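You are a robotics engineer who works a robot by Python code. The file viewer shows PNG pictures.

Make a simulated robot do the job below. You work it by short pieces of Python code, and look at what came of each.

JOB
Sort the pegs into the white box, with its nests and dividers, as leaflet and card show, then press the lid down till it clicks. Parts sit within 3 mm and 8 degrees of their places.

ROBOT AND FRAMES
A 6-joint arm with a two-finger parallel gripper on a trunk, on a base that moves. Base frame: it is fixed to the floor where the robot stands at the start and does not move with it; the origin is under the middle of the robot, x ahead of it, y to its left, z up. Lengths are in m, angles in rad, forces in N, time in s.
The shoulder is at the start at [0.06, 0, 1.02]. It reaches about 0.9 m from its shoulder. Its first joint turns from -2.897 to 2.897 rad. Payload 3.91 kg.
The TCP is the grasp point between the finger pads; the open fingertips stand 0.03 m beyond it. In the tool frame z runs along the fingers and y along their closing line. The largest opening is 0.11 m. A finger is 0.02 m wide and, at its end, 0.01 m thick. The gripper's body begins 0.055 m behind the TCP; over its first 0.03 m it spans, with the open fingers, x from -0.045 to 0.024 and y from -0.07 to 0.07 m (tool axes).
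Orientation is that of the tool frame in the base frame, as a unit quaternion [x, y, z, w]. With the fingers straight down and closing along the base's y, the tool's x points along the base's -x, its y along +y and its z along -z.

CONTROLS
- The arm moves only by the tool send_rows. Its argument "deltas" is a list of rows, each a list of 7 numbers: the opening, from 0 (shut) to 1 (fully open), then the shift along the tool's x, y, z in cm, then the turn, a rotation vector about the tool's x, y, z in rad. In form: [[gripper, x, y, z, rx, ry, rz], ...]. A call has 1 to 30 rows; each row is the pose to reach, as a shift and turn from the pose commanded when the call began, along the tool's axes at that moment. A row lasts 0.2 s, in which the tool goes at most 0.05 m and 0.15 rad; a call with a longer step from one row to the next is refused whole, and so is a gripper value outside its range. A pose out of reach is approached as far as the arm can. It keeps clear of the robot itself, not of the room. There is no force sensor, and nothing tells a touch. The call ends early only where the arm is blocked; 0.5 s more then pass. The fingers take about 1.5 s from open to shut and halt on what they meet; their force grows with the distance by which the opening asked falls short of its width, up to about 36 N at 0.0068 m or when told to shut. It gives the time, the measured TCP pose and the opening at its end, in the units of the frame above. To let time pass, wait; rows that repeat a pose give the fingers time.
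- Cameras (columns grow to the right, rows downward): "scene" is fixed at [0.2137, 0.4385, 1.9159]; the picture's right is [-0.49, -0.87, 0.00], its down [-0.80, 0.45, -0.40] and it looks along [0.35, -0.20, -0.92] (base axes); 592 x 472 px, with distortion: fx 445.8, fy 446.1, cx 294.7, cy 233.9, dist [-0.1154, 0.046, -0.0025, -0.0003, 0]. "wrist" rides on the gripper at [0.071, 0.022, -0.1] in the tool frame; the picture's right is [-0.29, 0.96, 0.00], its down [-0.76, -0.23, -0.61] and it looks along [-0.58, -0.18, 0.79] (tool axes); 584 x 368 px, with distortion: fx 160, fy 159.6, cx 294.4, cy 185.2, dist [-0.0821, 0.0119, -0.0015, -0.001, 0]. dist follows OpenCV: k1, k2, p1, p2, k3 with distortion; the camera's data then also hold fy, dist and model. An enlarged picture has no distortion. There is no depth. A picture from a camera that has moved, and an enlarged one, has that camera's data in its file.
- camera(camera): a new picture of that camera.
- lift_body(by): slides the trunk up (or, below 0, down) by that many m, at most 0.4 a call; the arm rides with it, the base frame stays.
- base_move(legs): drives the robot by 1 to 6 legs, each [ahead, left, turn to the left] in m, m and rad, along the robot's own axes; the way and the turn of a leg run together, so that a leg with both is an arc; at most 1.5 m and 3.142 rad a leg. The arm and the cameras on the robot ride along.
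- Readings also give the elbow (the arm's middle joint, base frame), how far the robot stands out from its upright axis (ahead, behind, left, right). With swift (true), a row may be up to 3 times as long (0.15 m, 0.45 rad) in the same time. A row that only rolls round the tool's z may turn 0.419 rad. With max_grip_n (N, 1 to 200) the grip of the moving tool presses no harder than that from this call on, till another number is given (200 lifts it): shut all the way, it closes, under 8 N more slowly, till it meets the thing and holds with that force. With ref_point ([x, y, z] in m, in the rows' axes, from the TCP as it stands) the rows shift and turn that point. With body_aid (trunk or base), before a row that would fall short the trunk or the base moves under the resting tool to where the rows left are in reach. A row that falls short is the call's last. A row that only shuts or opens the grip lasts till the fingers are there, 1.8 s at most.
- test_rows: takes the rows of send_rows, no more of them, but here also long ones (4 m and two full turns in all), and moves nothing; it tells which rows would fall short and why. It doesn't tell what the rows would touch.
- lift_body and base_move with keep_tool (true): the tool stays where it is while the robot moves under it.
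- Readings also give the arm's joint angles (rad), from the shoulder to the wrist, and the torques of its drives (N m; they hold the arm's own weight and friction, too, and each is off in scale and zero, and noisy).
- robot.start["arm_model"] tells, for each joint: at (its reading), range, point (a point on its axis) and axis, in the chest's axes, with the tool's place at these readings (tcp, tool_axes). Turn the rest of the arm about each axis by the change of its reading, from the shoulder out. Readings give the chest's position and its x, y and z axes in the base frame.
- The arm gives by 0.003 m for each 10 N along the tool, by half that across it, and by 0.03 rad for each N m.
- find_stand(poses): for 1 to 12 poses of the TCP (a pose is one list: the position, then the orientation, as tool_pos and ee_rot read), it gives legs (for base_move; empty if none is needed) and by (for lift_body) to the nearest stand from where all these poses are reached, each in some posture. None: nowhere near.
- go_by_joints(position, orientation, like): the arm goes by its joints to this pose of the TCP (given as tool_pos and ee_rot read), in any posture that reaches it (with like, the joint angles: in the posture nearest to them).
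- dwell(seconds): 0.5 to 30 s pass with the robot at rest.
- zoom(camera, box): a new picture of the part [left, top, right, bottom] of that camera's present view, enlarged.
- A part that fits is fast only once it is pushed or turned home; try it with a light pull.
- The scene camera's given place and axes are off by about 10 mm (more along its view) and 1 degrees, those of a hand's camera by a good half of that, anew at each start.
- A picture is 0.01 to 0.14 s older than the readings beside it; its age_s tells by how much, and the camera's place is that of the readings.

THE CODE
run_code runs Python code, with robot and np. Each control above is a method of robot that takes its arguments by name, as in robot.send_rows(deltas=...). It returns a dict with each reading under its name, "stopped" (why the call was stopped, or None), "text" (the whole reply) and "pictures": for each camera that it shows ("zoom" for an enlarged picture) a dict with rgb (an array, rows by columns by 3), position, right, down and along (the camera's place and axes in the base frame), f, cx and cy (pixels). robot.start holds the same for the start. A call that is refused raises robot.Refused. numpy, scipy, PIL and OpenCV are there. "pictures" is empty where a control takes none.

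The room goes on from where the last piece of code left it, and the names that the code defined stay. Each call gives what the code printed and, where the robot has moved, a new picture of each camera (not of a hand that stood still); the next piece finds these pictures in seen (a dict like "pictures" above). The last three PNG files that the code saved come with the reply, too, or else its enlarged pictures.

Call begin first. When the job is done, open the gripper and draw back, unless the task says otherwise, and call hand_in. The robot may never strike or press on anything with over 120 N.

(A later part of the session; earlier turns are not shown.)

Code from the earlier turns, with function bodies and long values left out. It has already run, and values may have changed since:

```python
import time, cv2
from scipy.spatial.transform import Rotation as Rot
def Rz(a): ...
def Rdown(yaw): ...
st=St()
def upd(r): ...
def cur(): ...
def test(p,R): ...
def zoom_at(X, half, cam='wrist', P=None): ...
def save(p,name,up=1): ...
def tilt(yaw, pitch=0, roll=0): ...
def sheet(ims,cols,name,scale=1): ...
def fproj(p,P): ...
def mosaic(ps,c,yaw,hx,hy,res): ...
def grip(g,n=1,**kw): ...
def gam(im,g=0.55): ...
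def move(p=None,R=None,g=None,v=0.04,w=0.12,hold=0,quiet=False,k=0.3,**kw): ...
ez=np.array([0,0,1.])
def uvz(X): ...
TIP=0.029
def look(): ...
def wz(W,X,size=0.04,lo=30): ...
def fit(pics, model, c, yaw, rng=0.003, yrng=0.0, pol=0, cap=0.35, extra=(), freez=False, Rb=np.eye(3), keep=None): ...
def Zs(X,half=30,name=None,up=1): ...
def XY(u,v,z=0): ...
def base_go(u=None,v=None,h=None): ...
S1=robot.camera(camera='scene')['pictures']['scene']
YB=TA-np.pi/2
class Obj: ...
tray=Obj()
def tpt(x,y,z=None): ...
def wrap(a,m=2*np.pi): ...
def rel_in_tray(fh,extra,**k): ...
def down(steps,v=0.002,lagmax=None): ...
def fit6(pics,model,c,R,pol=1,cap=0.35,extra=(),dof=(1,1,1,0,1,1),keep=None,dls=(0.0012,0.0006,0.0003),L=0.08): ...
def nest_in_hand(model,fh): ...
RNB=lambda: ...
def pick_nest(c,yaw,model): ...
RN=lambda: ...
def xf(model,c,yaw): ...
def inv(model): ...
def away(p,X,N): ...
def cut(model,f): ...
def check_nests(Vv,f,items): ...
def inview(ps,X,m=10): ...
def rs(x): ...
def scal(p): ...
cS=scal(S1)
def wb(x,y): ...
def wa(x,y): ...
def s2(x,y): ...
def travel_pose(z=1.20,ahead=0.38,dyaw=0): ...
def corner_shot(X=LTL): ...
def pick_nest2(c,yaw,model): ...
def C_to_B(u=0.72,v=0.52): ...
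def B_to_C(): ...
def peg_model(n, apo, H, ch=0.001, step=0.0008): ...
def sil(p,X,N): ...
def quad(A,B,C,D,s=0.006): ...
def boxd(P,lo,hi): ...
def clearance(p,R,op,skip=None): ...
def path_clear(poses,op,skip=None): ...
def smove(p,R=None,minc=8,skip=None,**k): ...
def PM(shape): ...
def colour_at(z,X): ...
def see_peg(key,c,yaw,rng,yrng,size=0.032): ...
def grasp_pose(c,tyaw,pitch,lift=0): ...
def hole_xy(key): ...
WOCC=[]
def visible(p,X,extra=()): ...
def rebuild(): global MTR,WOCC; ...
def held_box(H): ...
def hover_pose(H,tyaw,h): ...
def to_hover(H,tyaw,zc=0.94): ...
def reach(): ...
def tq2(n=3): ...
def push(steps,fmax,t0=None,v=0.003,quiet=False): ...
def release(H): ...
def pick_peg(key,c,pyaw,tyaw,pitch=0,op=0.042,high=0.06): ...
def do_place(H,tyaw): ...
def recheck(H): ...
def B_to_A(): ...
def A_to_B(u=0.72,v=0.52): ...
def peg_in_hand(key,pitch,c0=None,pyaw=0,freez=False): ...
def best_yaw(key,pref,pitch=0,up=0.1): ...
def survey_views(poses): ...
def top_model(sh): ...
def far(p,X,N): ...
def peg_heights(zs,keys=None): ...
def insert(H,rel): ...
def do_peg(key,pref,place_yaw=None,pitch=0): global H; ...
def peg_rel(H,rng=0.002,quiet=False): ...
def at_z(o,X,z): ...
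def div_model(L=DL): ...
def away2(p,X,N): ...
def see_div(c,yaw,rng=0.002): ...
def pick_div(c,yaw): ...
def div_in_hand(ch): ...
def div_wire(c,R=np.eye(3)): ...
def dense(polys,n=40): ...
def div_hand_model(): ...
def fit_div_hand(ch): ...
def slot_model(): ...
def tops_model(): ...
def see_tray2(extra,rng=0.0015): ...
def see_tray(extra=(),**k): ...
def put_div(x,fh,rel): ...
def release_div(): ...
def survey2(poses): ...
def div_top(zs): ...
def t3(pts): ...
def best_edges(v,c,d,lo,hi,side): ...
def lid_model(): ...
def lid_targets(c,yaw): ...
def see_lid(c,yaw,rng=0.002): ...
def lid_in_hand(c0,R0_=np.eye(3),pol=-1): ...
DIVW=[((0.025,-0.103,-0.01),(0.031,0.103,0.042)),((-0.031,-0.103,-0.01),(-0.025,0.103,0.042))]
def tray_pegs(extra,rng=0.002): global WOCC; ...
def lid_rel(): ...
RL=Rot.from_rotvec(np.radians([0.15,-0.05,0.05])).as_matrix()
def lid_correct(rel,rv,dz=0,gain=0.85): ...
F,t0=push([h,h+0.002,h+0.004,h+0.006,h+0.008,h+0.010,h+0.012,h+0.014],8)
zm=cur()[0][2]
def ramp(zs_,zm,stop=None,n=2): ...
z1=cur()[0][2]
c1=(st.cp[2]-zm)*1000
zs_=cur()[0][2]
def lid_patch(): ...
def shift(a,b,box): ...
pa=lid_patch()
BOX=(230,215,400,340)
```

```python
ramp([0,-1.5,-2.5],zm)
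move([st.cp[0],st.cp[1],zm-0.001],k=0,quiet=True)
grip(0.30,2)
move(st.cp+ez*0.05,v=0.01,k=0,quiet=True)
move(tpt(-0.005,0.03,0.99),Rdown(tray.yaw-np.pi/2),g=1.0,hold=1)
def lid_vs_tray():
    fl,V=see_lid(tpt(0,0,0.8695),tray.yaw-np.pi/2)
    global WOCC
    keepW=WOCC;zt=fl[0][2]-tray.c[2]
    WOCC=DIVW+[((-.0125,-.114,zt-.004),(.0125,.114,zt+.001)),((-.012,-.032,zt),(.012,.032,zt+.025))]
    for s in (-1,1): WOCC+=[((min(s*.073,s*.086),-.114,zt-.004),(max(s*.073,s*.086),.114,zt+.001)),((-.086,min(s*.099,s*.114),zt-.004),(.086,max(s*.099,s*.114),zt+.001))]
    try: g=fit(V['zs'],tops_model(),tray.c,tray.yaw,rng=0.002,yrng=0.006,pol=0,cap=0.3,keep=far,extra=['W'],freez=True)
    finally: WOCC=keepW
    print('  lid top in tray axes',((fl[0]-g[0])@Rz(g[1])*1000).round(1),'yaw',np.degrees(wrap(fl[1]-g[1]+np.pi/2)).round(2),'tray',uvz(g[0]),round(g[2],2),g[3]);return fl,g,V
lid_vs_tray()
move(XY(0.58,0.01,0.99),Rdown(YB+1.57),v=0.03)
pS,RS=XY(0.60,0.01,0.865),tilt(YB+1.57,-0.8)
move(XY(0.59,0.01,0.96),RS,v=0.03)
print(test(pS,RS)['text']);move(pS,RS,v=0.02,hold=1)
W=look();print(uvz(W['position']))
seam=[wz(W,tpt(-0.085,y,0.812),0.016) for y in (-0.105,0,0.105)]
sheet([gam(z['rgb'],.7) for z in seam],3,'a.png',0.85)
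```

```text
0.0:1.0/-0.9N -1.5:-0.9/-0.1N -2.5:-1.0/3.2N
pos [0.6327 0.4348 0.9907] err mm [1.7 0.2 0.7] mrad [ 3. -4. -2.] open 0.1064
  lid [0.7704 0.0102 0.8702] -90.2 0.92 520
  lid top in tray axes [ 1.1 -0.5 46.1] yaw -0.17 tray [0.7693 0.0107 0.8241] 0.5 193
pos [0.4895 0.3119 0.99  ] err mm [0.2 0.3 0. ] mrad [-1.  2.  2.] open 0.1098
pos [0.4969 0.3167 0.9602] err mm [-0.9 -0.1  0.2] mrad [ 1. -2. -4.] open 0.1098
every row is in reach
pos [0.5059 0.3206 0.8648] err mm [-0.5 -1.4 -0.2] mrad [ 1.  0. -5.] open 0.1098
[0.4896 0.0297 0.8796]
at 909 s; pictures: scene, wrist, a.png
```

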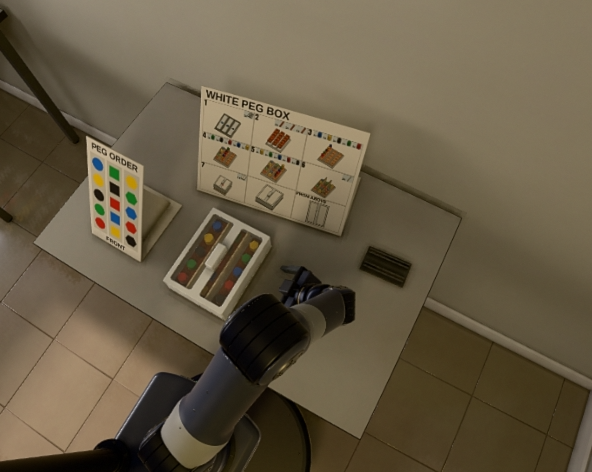

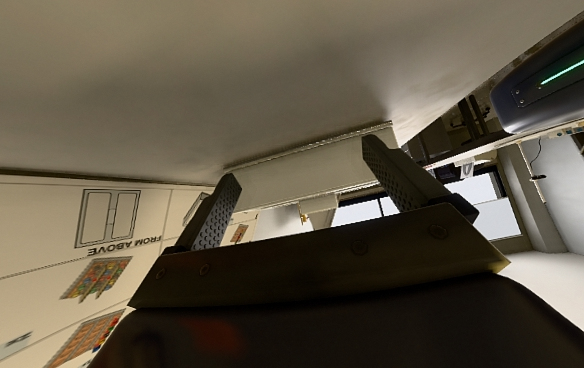

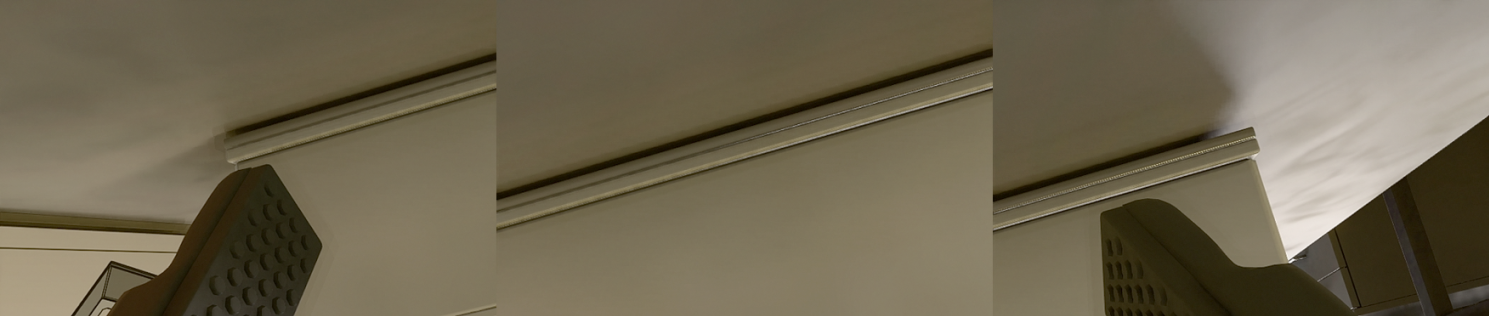

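```python
def vrect(p,c,ex,hx,hz,res):
    a=np.arange(-hx,hx,res);b=np.arange(hz,-hz,-res);A,B=np.meshgrid(a,b)
    P=np.array(c)+A.reshape(-1,1)*ex+B.reshape(-1,1)*ez;u,v,ok=fproj(p,P)
    return cv2.remap(p['rgb'],u.reshape(A.shape).astype(np.float32),v.reshape(A.shape).astype(np.float32),cv2.INTER_CUBIC)
tv=Rz(tray.yaw)@[0,1,0]
def seam_look(name='a.png'):
    ims=[]
    for y,yy in ((0.107,0.07),(-0.107,-0.045)):
        move(XY(0.625,0.01+yy,0.852),tilt(YB+1.57,-0.9),v=0.02,hold=1,g=0.0,quiet=True)
        W=look();z=wz(W,tpt(-0.0855,y,0.812),0.012)
        im=gam(vrect(z,tpt(-0.0855,y,0.812),-tv,0.02,0.014,0.00006),.7)
        for k in range(-12,13,2): cv2.line(im,(0,int((0.014-k/1000)/0.00006)),(10 if k else 25,int((0.014-k/1000)/0.00006)),(0,255,255),1)
        ims.append(im);print(uvz(W['position']))
    sheet(ims,2,name);return ims
seam0=seam_look()
```

```text
[0.5133 0.0987 0.8561]
[ 0.5145 -0.0155  0.8536]
at 912 s; pictures: scene, wrist, a.png
```

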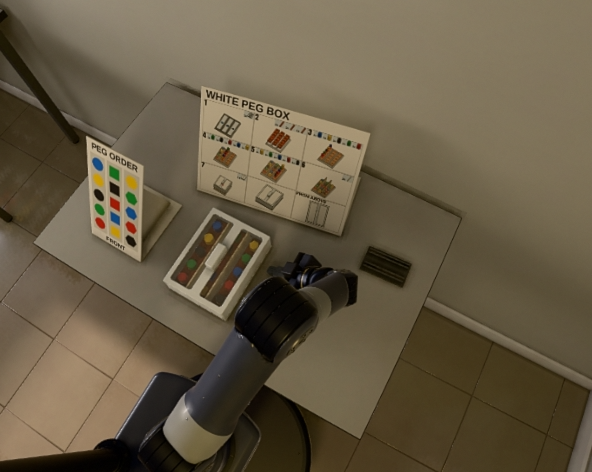

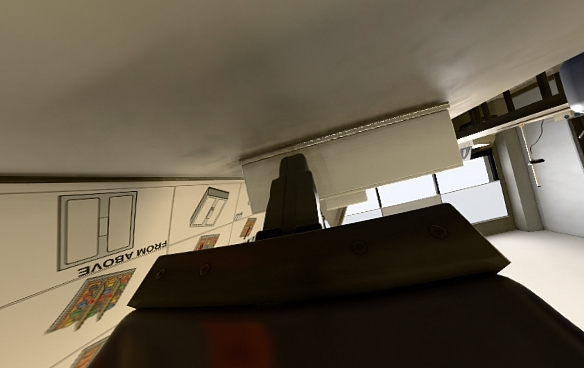

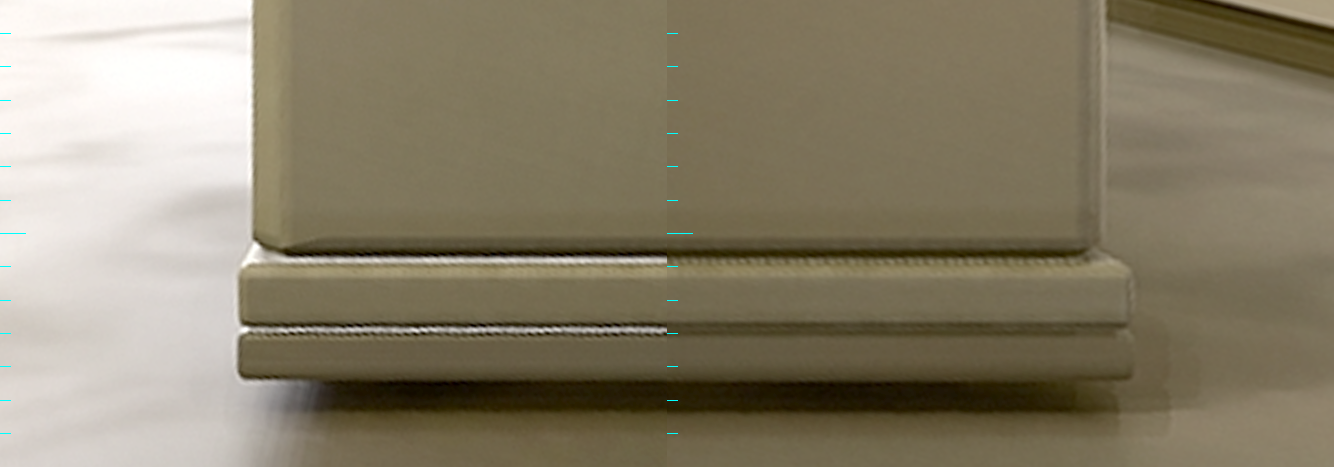

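```python
move(XY(0.58,0.01,0.97),tilt(YB+1.57,-0.8),v=0.025,quiet=True)
move(XY(0.60,0.02,1.0),Rdown(YB+1.2),v=0.03,quiet=True)
move(tpt(0,0,0.98),Rdown(tray.yaw-np.pi/2),g=0.33,v=0.03,hold=1)
f,V=see_lid(tpt(0.0005,0,0.8695),tray.yaw-np.pi/2);assert f[2]>0.6
move([f[0][0],f[0][1],0.8935+TIP+0.005],Rdown(f[1]),v=0.015,hold=1)
f,V=see_lid(f[0],f[1]);assert f[2]>0.6
move([f[0][0],f[0][1],0.8695+TIP+0.006],Rdown(f[1]),v=0.008,hold=1)
f,V=see_lid(f[0],f[1]);e=f[0]-V['W']['tp'];e[2]=0;print(e*1000)
if np.linalg.norm(e)>0.0007: move(st.cp+e*0.8,k=0,hold=1,quiet=True)
t0=tq2()
r=grip(0.0,2,max_grip_n=200);print('opening',r['opening'])
zm=cur()[0][2];print(st.cp[2]-zm)
ramp([1,2,3,4,6],zm,stop=lambda d,F:F<-5)
```

```text
pos [0.6527 0.411  0.9806] err mm [ 1.8 -0.5  0.6] mrad [3. 1. 3.] open 0.036
  lid [0.7717 0.0094 0.8703] -90.09 0.92 343
pos [0.6536 0.4106 0.926 ] err mm [ 0.5 -0.7 -1.5] mrad [3. 1. 1.] open 0.036
  lid [0.7706 0.0101 0.8693] -90.26 0.91 221
pos [0.6523 0.4107 0.9039] err mm [ 0.5 -0.5 -0.6] mrad [3. 1. 3.] open 0.036
  lid [0.7705 0.0096 0.8693] -90.23 0.83 204
[1.025  0.5208 0.    ]
opening 0.0211
0.0007200000000000539
1.0:0.0/-0.0N 2.0:0.0/-3.2N 3.0:2.8/-2.5N 4.0:4.1/-1.7N 6.0:4.2/-2.2N
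at 928 s; pictures: scene, wrist, 1974_zoom.png, 1975_zoom.png, 1976_zoom.png
```

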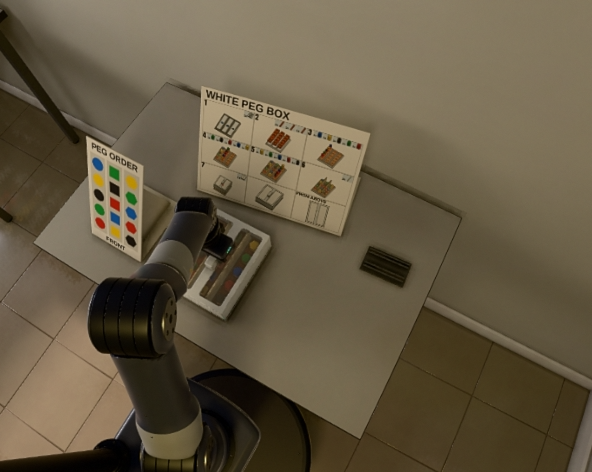

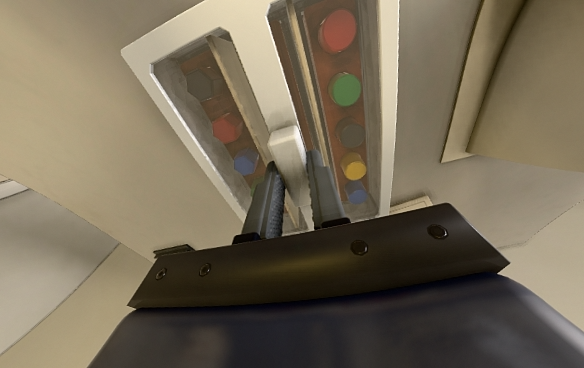

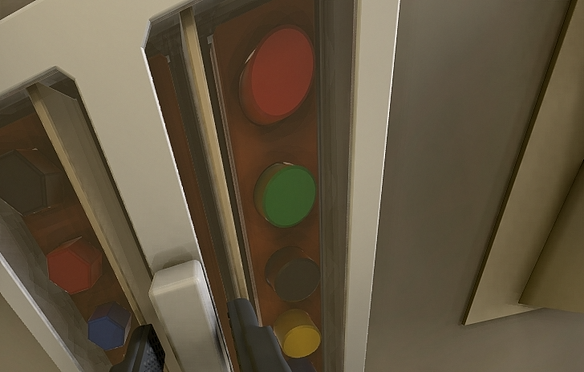

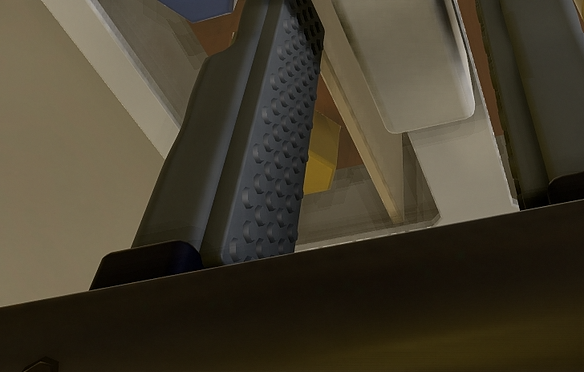

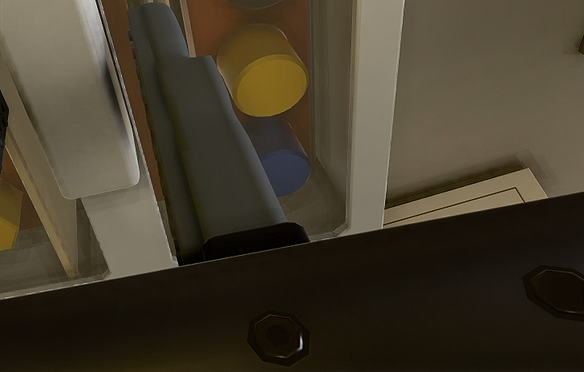

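```python
move(st.cp+ez*0.012,v=0.003,k=0,quiet=True)
move(st.cp+ez*0.025,v=0.008,hold=1)
cL,R2,s_,zs=lid_in_hand(np.array([0,0,-0.035]),RL,pol=0)
RL=Rot.from_rotvec(np.radians([0.15,0,0])+Rot.from_matrix(R2).as_rotvec()*[0,1,1]).as_matrix()
rel,rv,g,V=lid_rel()
lid_correct(rel,rv,-(rel[2]-0.004))
for i in range(5):
    rel,rv,g,V=lid_rel()
    if abs(rel[0])<0.0005 and abs(rel[1]+0.0004)<0.0005 and np.abs(rv).max()<0.005: break
    if i<4: lid_correct(rel,rv)
h=rel[2]
F,t0=push([h,h+0.003,h+0.006,h+0.008,h+0.009,h+0.010,h+0.011,h+0.012,h+0.013,h+0.014,h+0.015],4)
rel,rv,g,V=lid_rel()
save(Zs(tpt(-0.08,0.11,0.82),16),'a.png')
```

```text
pos [0.6532 0.4119 0.9465] err mm [ 0.4  0.4 -0.1] mrad [2. 1. 1.] open 0.0211
  lid in hand [  0.2  -0.1 -35. ] [ 0.35 -0.24 -0.05] 0.77
  lid foot in tray axes [ 1.3  0.1 30.7] rot about u,v,z mrad [-2. -3. -2.] | tray [0.7711 0.0095 0.8232] 31.37 0.51 146
  lid foot in tray axes [-0.9 -0.8  3.8] rot about u,v,z mrad [-1. -3. -4.] | tray [0.771  0.0097 0.8238] 31.54 0.46 149
  lid foot in tray axes [ 0.7 -0.7  3.8] rot about u,v,z mrad [-2. -2. -4.] | tray [0.7707 0.0104 0.8235] 31.55 0.47 150
  lid foot in tray axes [-0.5 -0.6  3. ] rot about u,v,z mrad [-1. -3.  3.] | tray [0.7705 0.0115 0.824 ] 31.15 0.49 150
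  lid foot in tray axes [ 0.3 -0.3  3.2] rot about u,v,z mrad [-1. -3. -3.] | tray [0.771  0.0101 0.8232] 31.5 0.48 150
  cmd:went/force 3:3.3/0N 6:6.2/-1N 9:7.9/1N 11:10.4/1N 12:13.2/0N 13:13.6/2N 14:13.4/1N 15:15.8/1N 16:15.3/2N 17:15.1/5N
  lid foot in tray axes [ -0.6  -0.2 -11.4] rot about u,v,z mrad [-2. -1. -4.] | tray [0.7709 0.0109 0.8238] 31.4 0.51 153
at 940 s; pictures: scene, wrist, a.png
```

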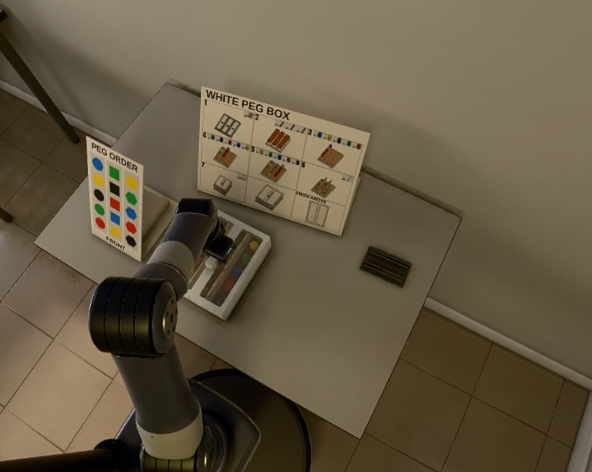

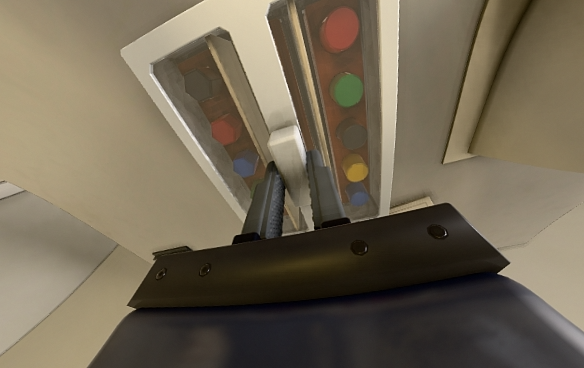

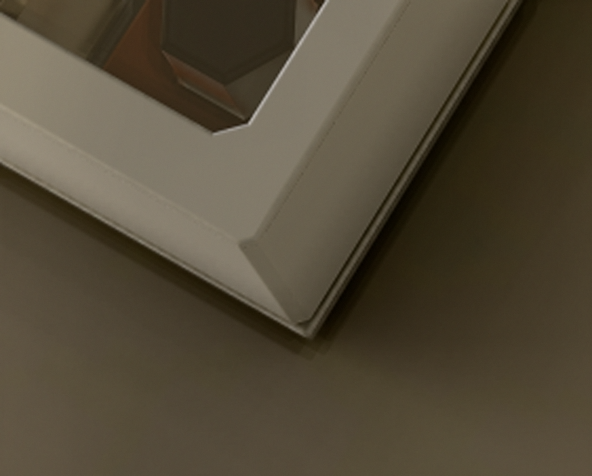

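```python
zm=cur()[0][2];print('cmd-seat',(st.cp[2]-zm)*1000)
pa=lid_patch()
def ramp2(zs_,stop=None,n=2):
    for dz in zs_:
        move([st.cp[0],st.cp[1],zm+dz/1000],k=0,v=0.0015,hold=1,quiet=True)
        F=(tq2(n)-t0)/reach();d=(cur()[0][2]-zm)*1000;sh_=shift(pa,lid_patch(),BOX)
        print('%.1f: read %.1f F %.1f px'%(dz,d,F),sh_)
        if stop and stop(d,F,sh_): break
ramp2([-4,-6,-8,-10,-12,-14,-16,-17.5],stop=lambda d,F,s:F>37)
ramp2([-8,-3,-1,0,0.5,1,1.5,2,2.5,3],stop=lambda d,F,s:F<-4.3 or d>1.6,n=3)
save(Zs(tpt(-0.08,0.11,0.82),16),'a.png')
```

```text
cmd-seat -2.4336222519684148
-4.0: read 0.0 F 7.8 px [0.03 0.02]
-6.0: read 0.0 F 11.8 px [ 0.06 -0.04]
-8.0: read 0.0 F 17.0 px [ 0.08 -0.05]
-10.0: read 0.0 F 21.4 px [-0.   -0.03]
-12.0: read 0.0 F 26.4 px [-0.03 -0.06]
-14.0: read -0.1 F 33.5 px [ 0.02 -0.08]
-16.0: read -0.1 F 35.7 px [ 0.04 -0.13]
-17.5: read 0.3 F 40.0 px [ 0.03 -0.15]
-8.0: read 0.2 F 17.6 px [ 0.01 -0.17]
-3.0: read 0.2 F 8.7 px [ 0.02 -0.18]
-1.0: read 0.2 F 4.1 px [ 0.04 -0.2 ]
0.0: read 0.2 F -2.1 px [ 0.05 -0.2 ]
0.5: read 0.2 F -2.4 px [ 0.02 -0.21]
1.0: read 0.3 F -4.7 px [-0.05 -0.16]
at 961 s; pictures: scene, wrist, a.png
```

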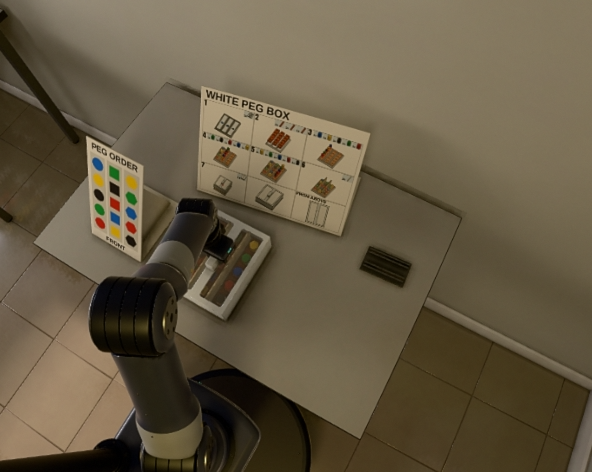

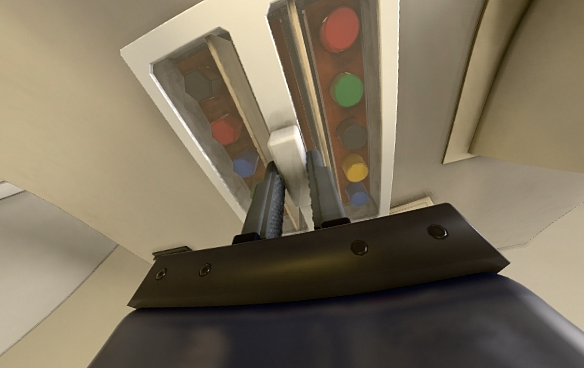

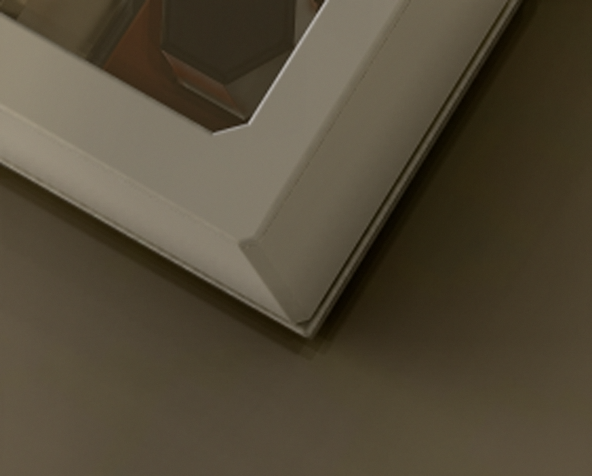

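```python
ramp2([1.0,1.4],n=5)
held=np.linalg.norm(shift(pa,lid_patch(),BOX))<0.5 and cur()[0][2]-zm<0.001
print('held',held)
ramp2([-1,-6,-12,-1.5,-0.5],n=2)
save(Zs(tpt(-0.08,0.11,0.82),16),'a.png')
```

```text
1.0: read 0.3 F -5.5 px [-0.05 -0.18]
1.4: read 0.3 F -5.3 px [-0.01 -0.19]
held True
-1.0: read 0.3 F -1.3 px [-0.04 -0.21]
-6.0: read 0.3 F 10.4 px [-0.02 -0.23]
-12.0: read 0.3 F 25.0 px [-0.06 -0.26]
-1.5: read 0.3 F 2.9 px [-0.16 -0.28]
-0.5: read 0.3 F 1.8 px [-0.16 -0.28]
at 973 s; pictures: scene, wrist, a.png
```

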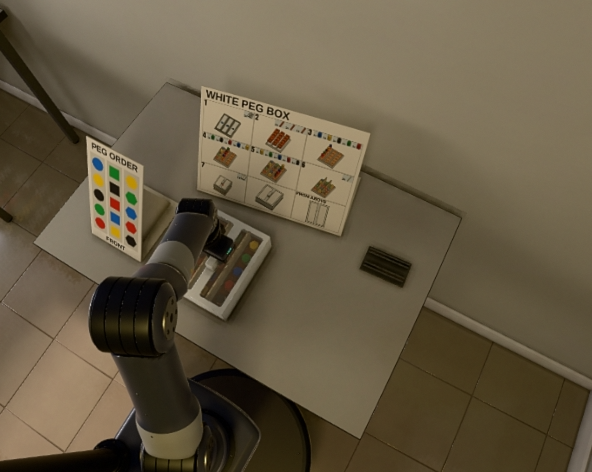

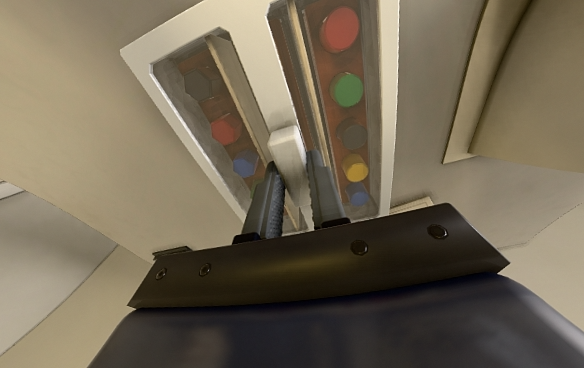

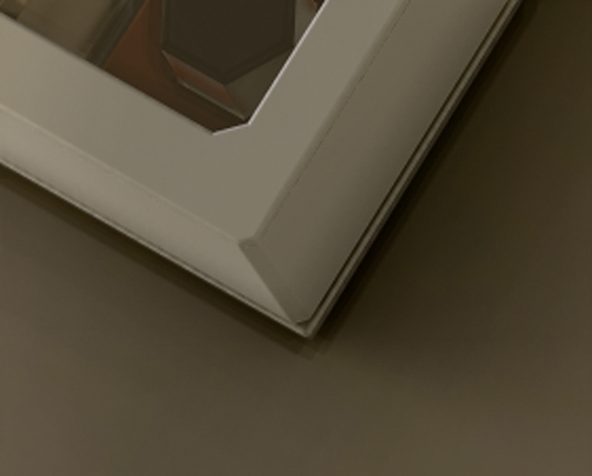

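```python
grip(0.30,2)
move(st.cp+ez*0.05,v=0.008,k=0,quiet=True)
move(tpt(-0.005,0.03,0.99),Rdown(tray.yaw-np.pi/2),g=1.0,hold=1,quiet=True)
fl,g,V=lid_vs_tray()
top=gam(mosaic([V['W']]+V['zs'],tpt(0,0,0.853),tray.yaw+np.pi,0.11,0.14,0.0005)[0],.85)
travel_pose(1.15)
base_go(0.30,0.62)
move(g=1.0,quiet=True)
Sf=robot.camera(camera='scene')['pictures']['scene']
zb=zoom_at(tpt(0,0,0.85),68,'scene',cS)
sheet([top,gam(zb['rgb'],.8)],2,'a.png',1.2)
A=S1['rgb'].astype(np.float32).mean(2);Bf=Sf['rgb'].astype(np.float32).mean(2)
for nm,box in [('card',(85,135,145,215)),('leaflet',(200,85,370,170)),('leaflet foot',(280,190,350,238))]: print(nm,shift(A,Bf,box))
sheet([S1['rgb'][70:440,30:470],Sf['rgb'][70:440,30:470]],2,'b.png',1.5)
print(st.r['opening'])
```

```text
lid [0.7696 0.0104 0.8692] -90.15 0.92 514
  lid top in tray axes [ 0.4 -0.5 46.3] yaw -0.14 tray [0.7692 0.0109 0.8229] 0.49 191
base uv [0.2969 0.6204] heading -58.6 stopped None t 981.6
card [-0.   -0.01]
leaflet [ 0.   -0.01]
leaflet foot [ 0.07 -0.17]
0.1099
at 982 s; pictures: scene, wrist, a.png, b.png
```

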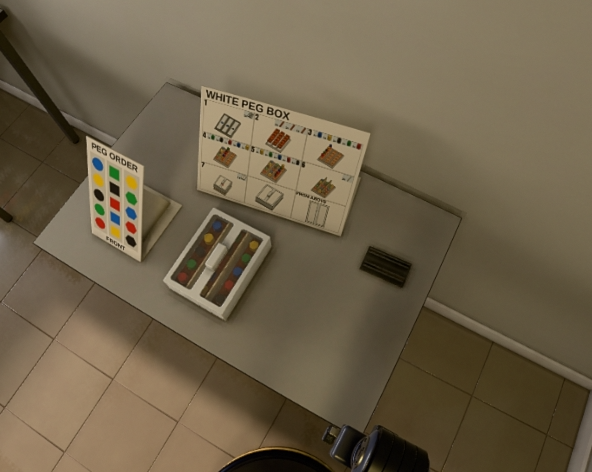

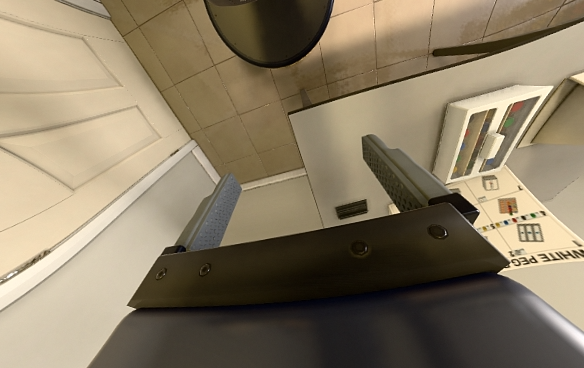

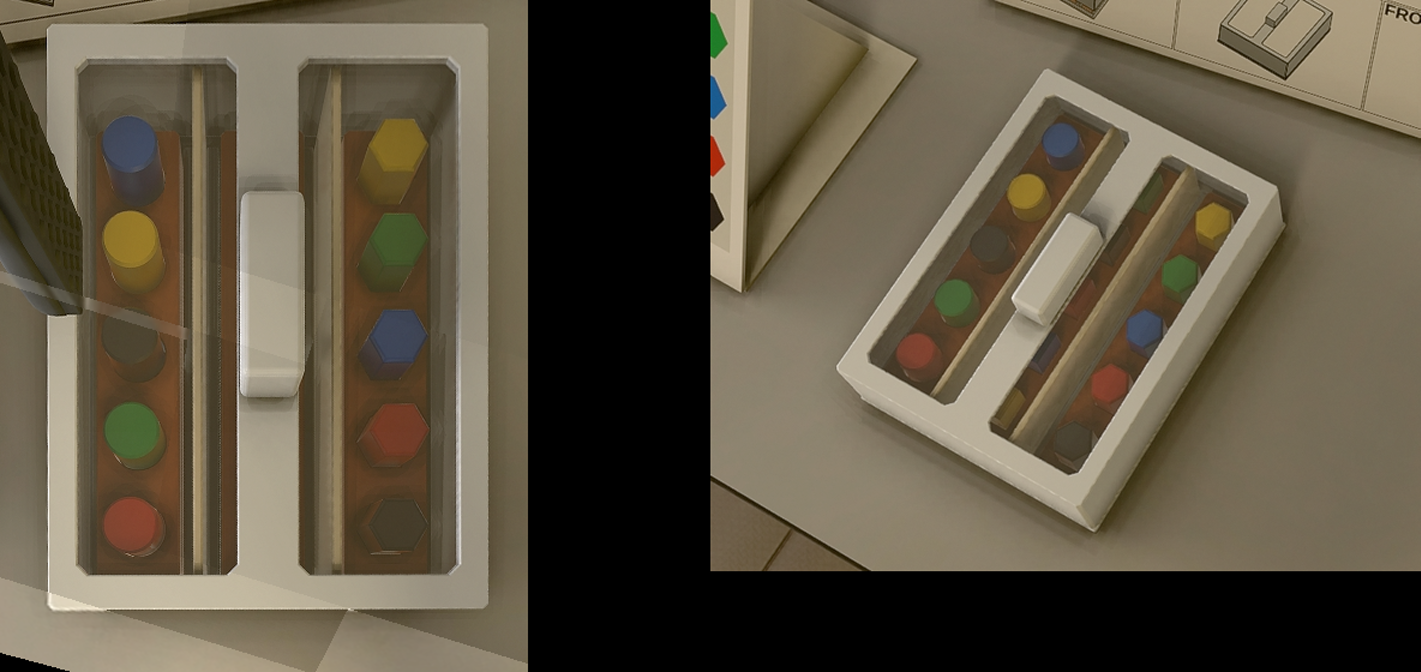

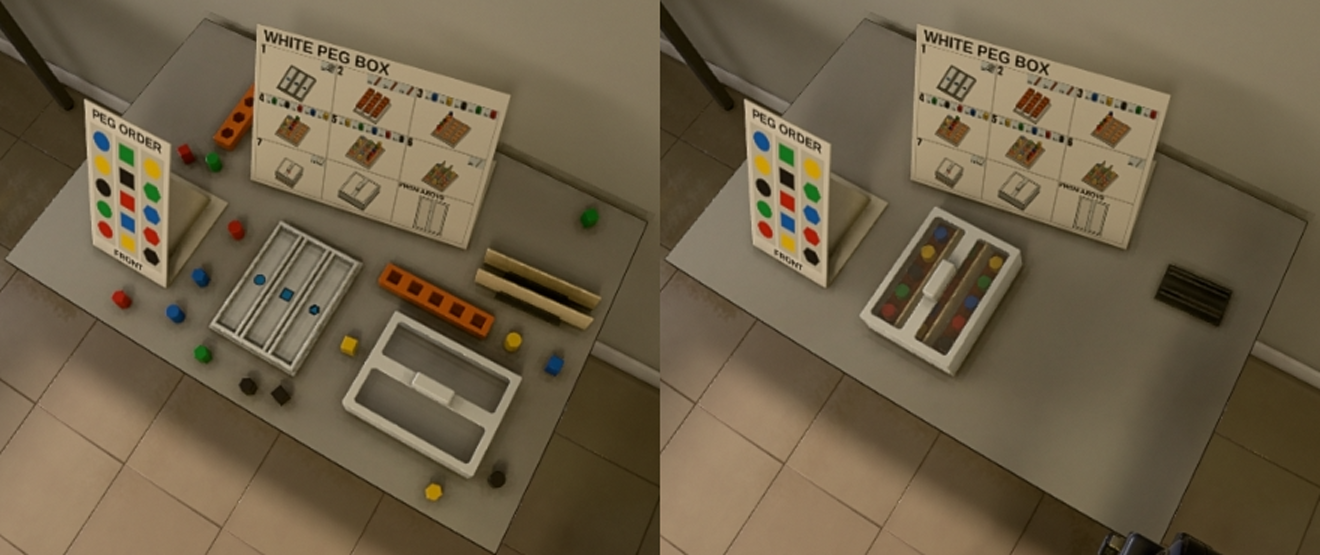

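Request:
hand_in()

```text
Handed in.
```

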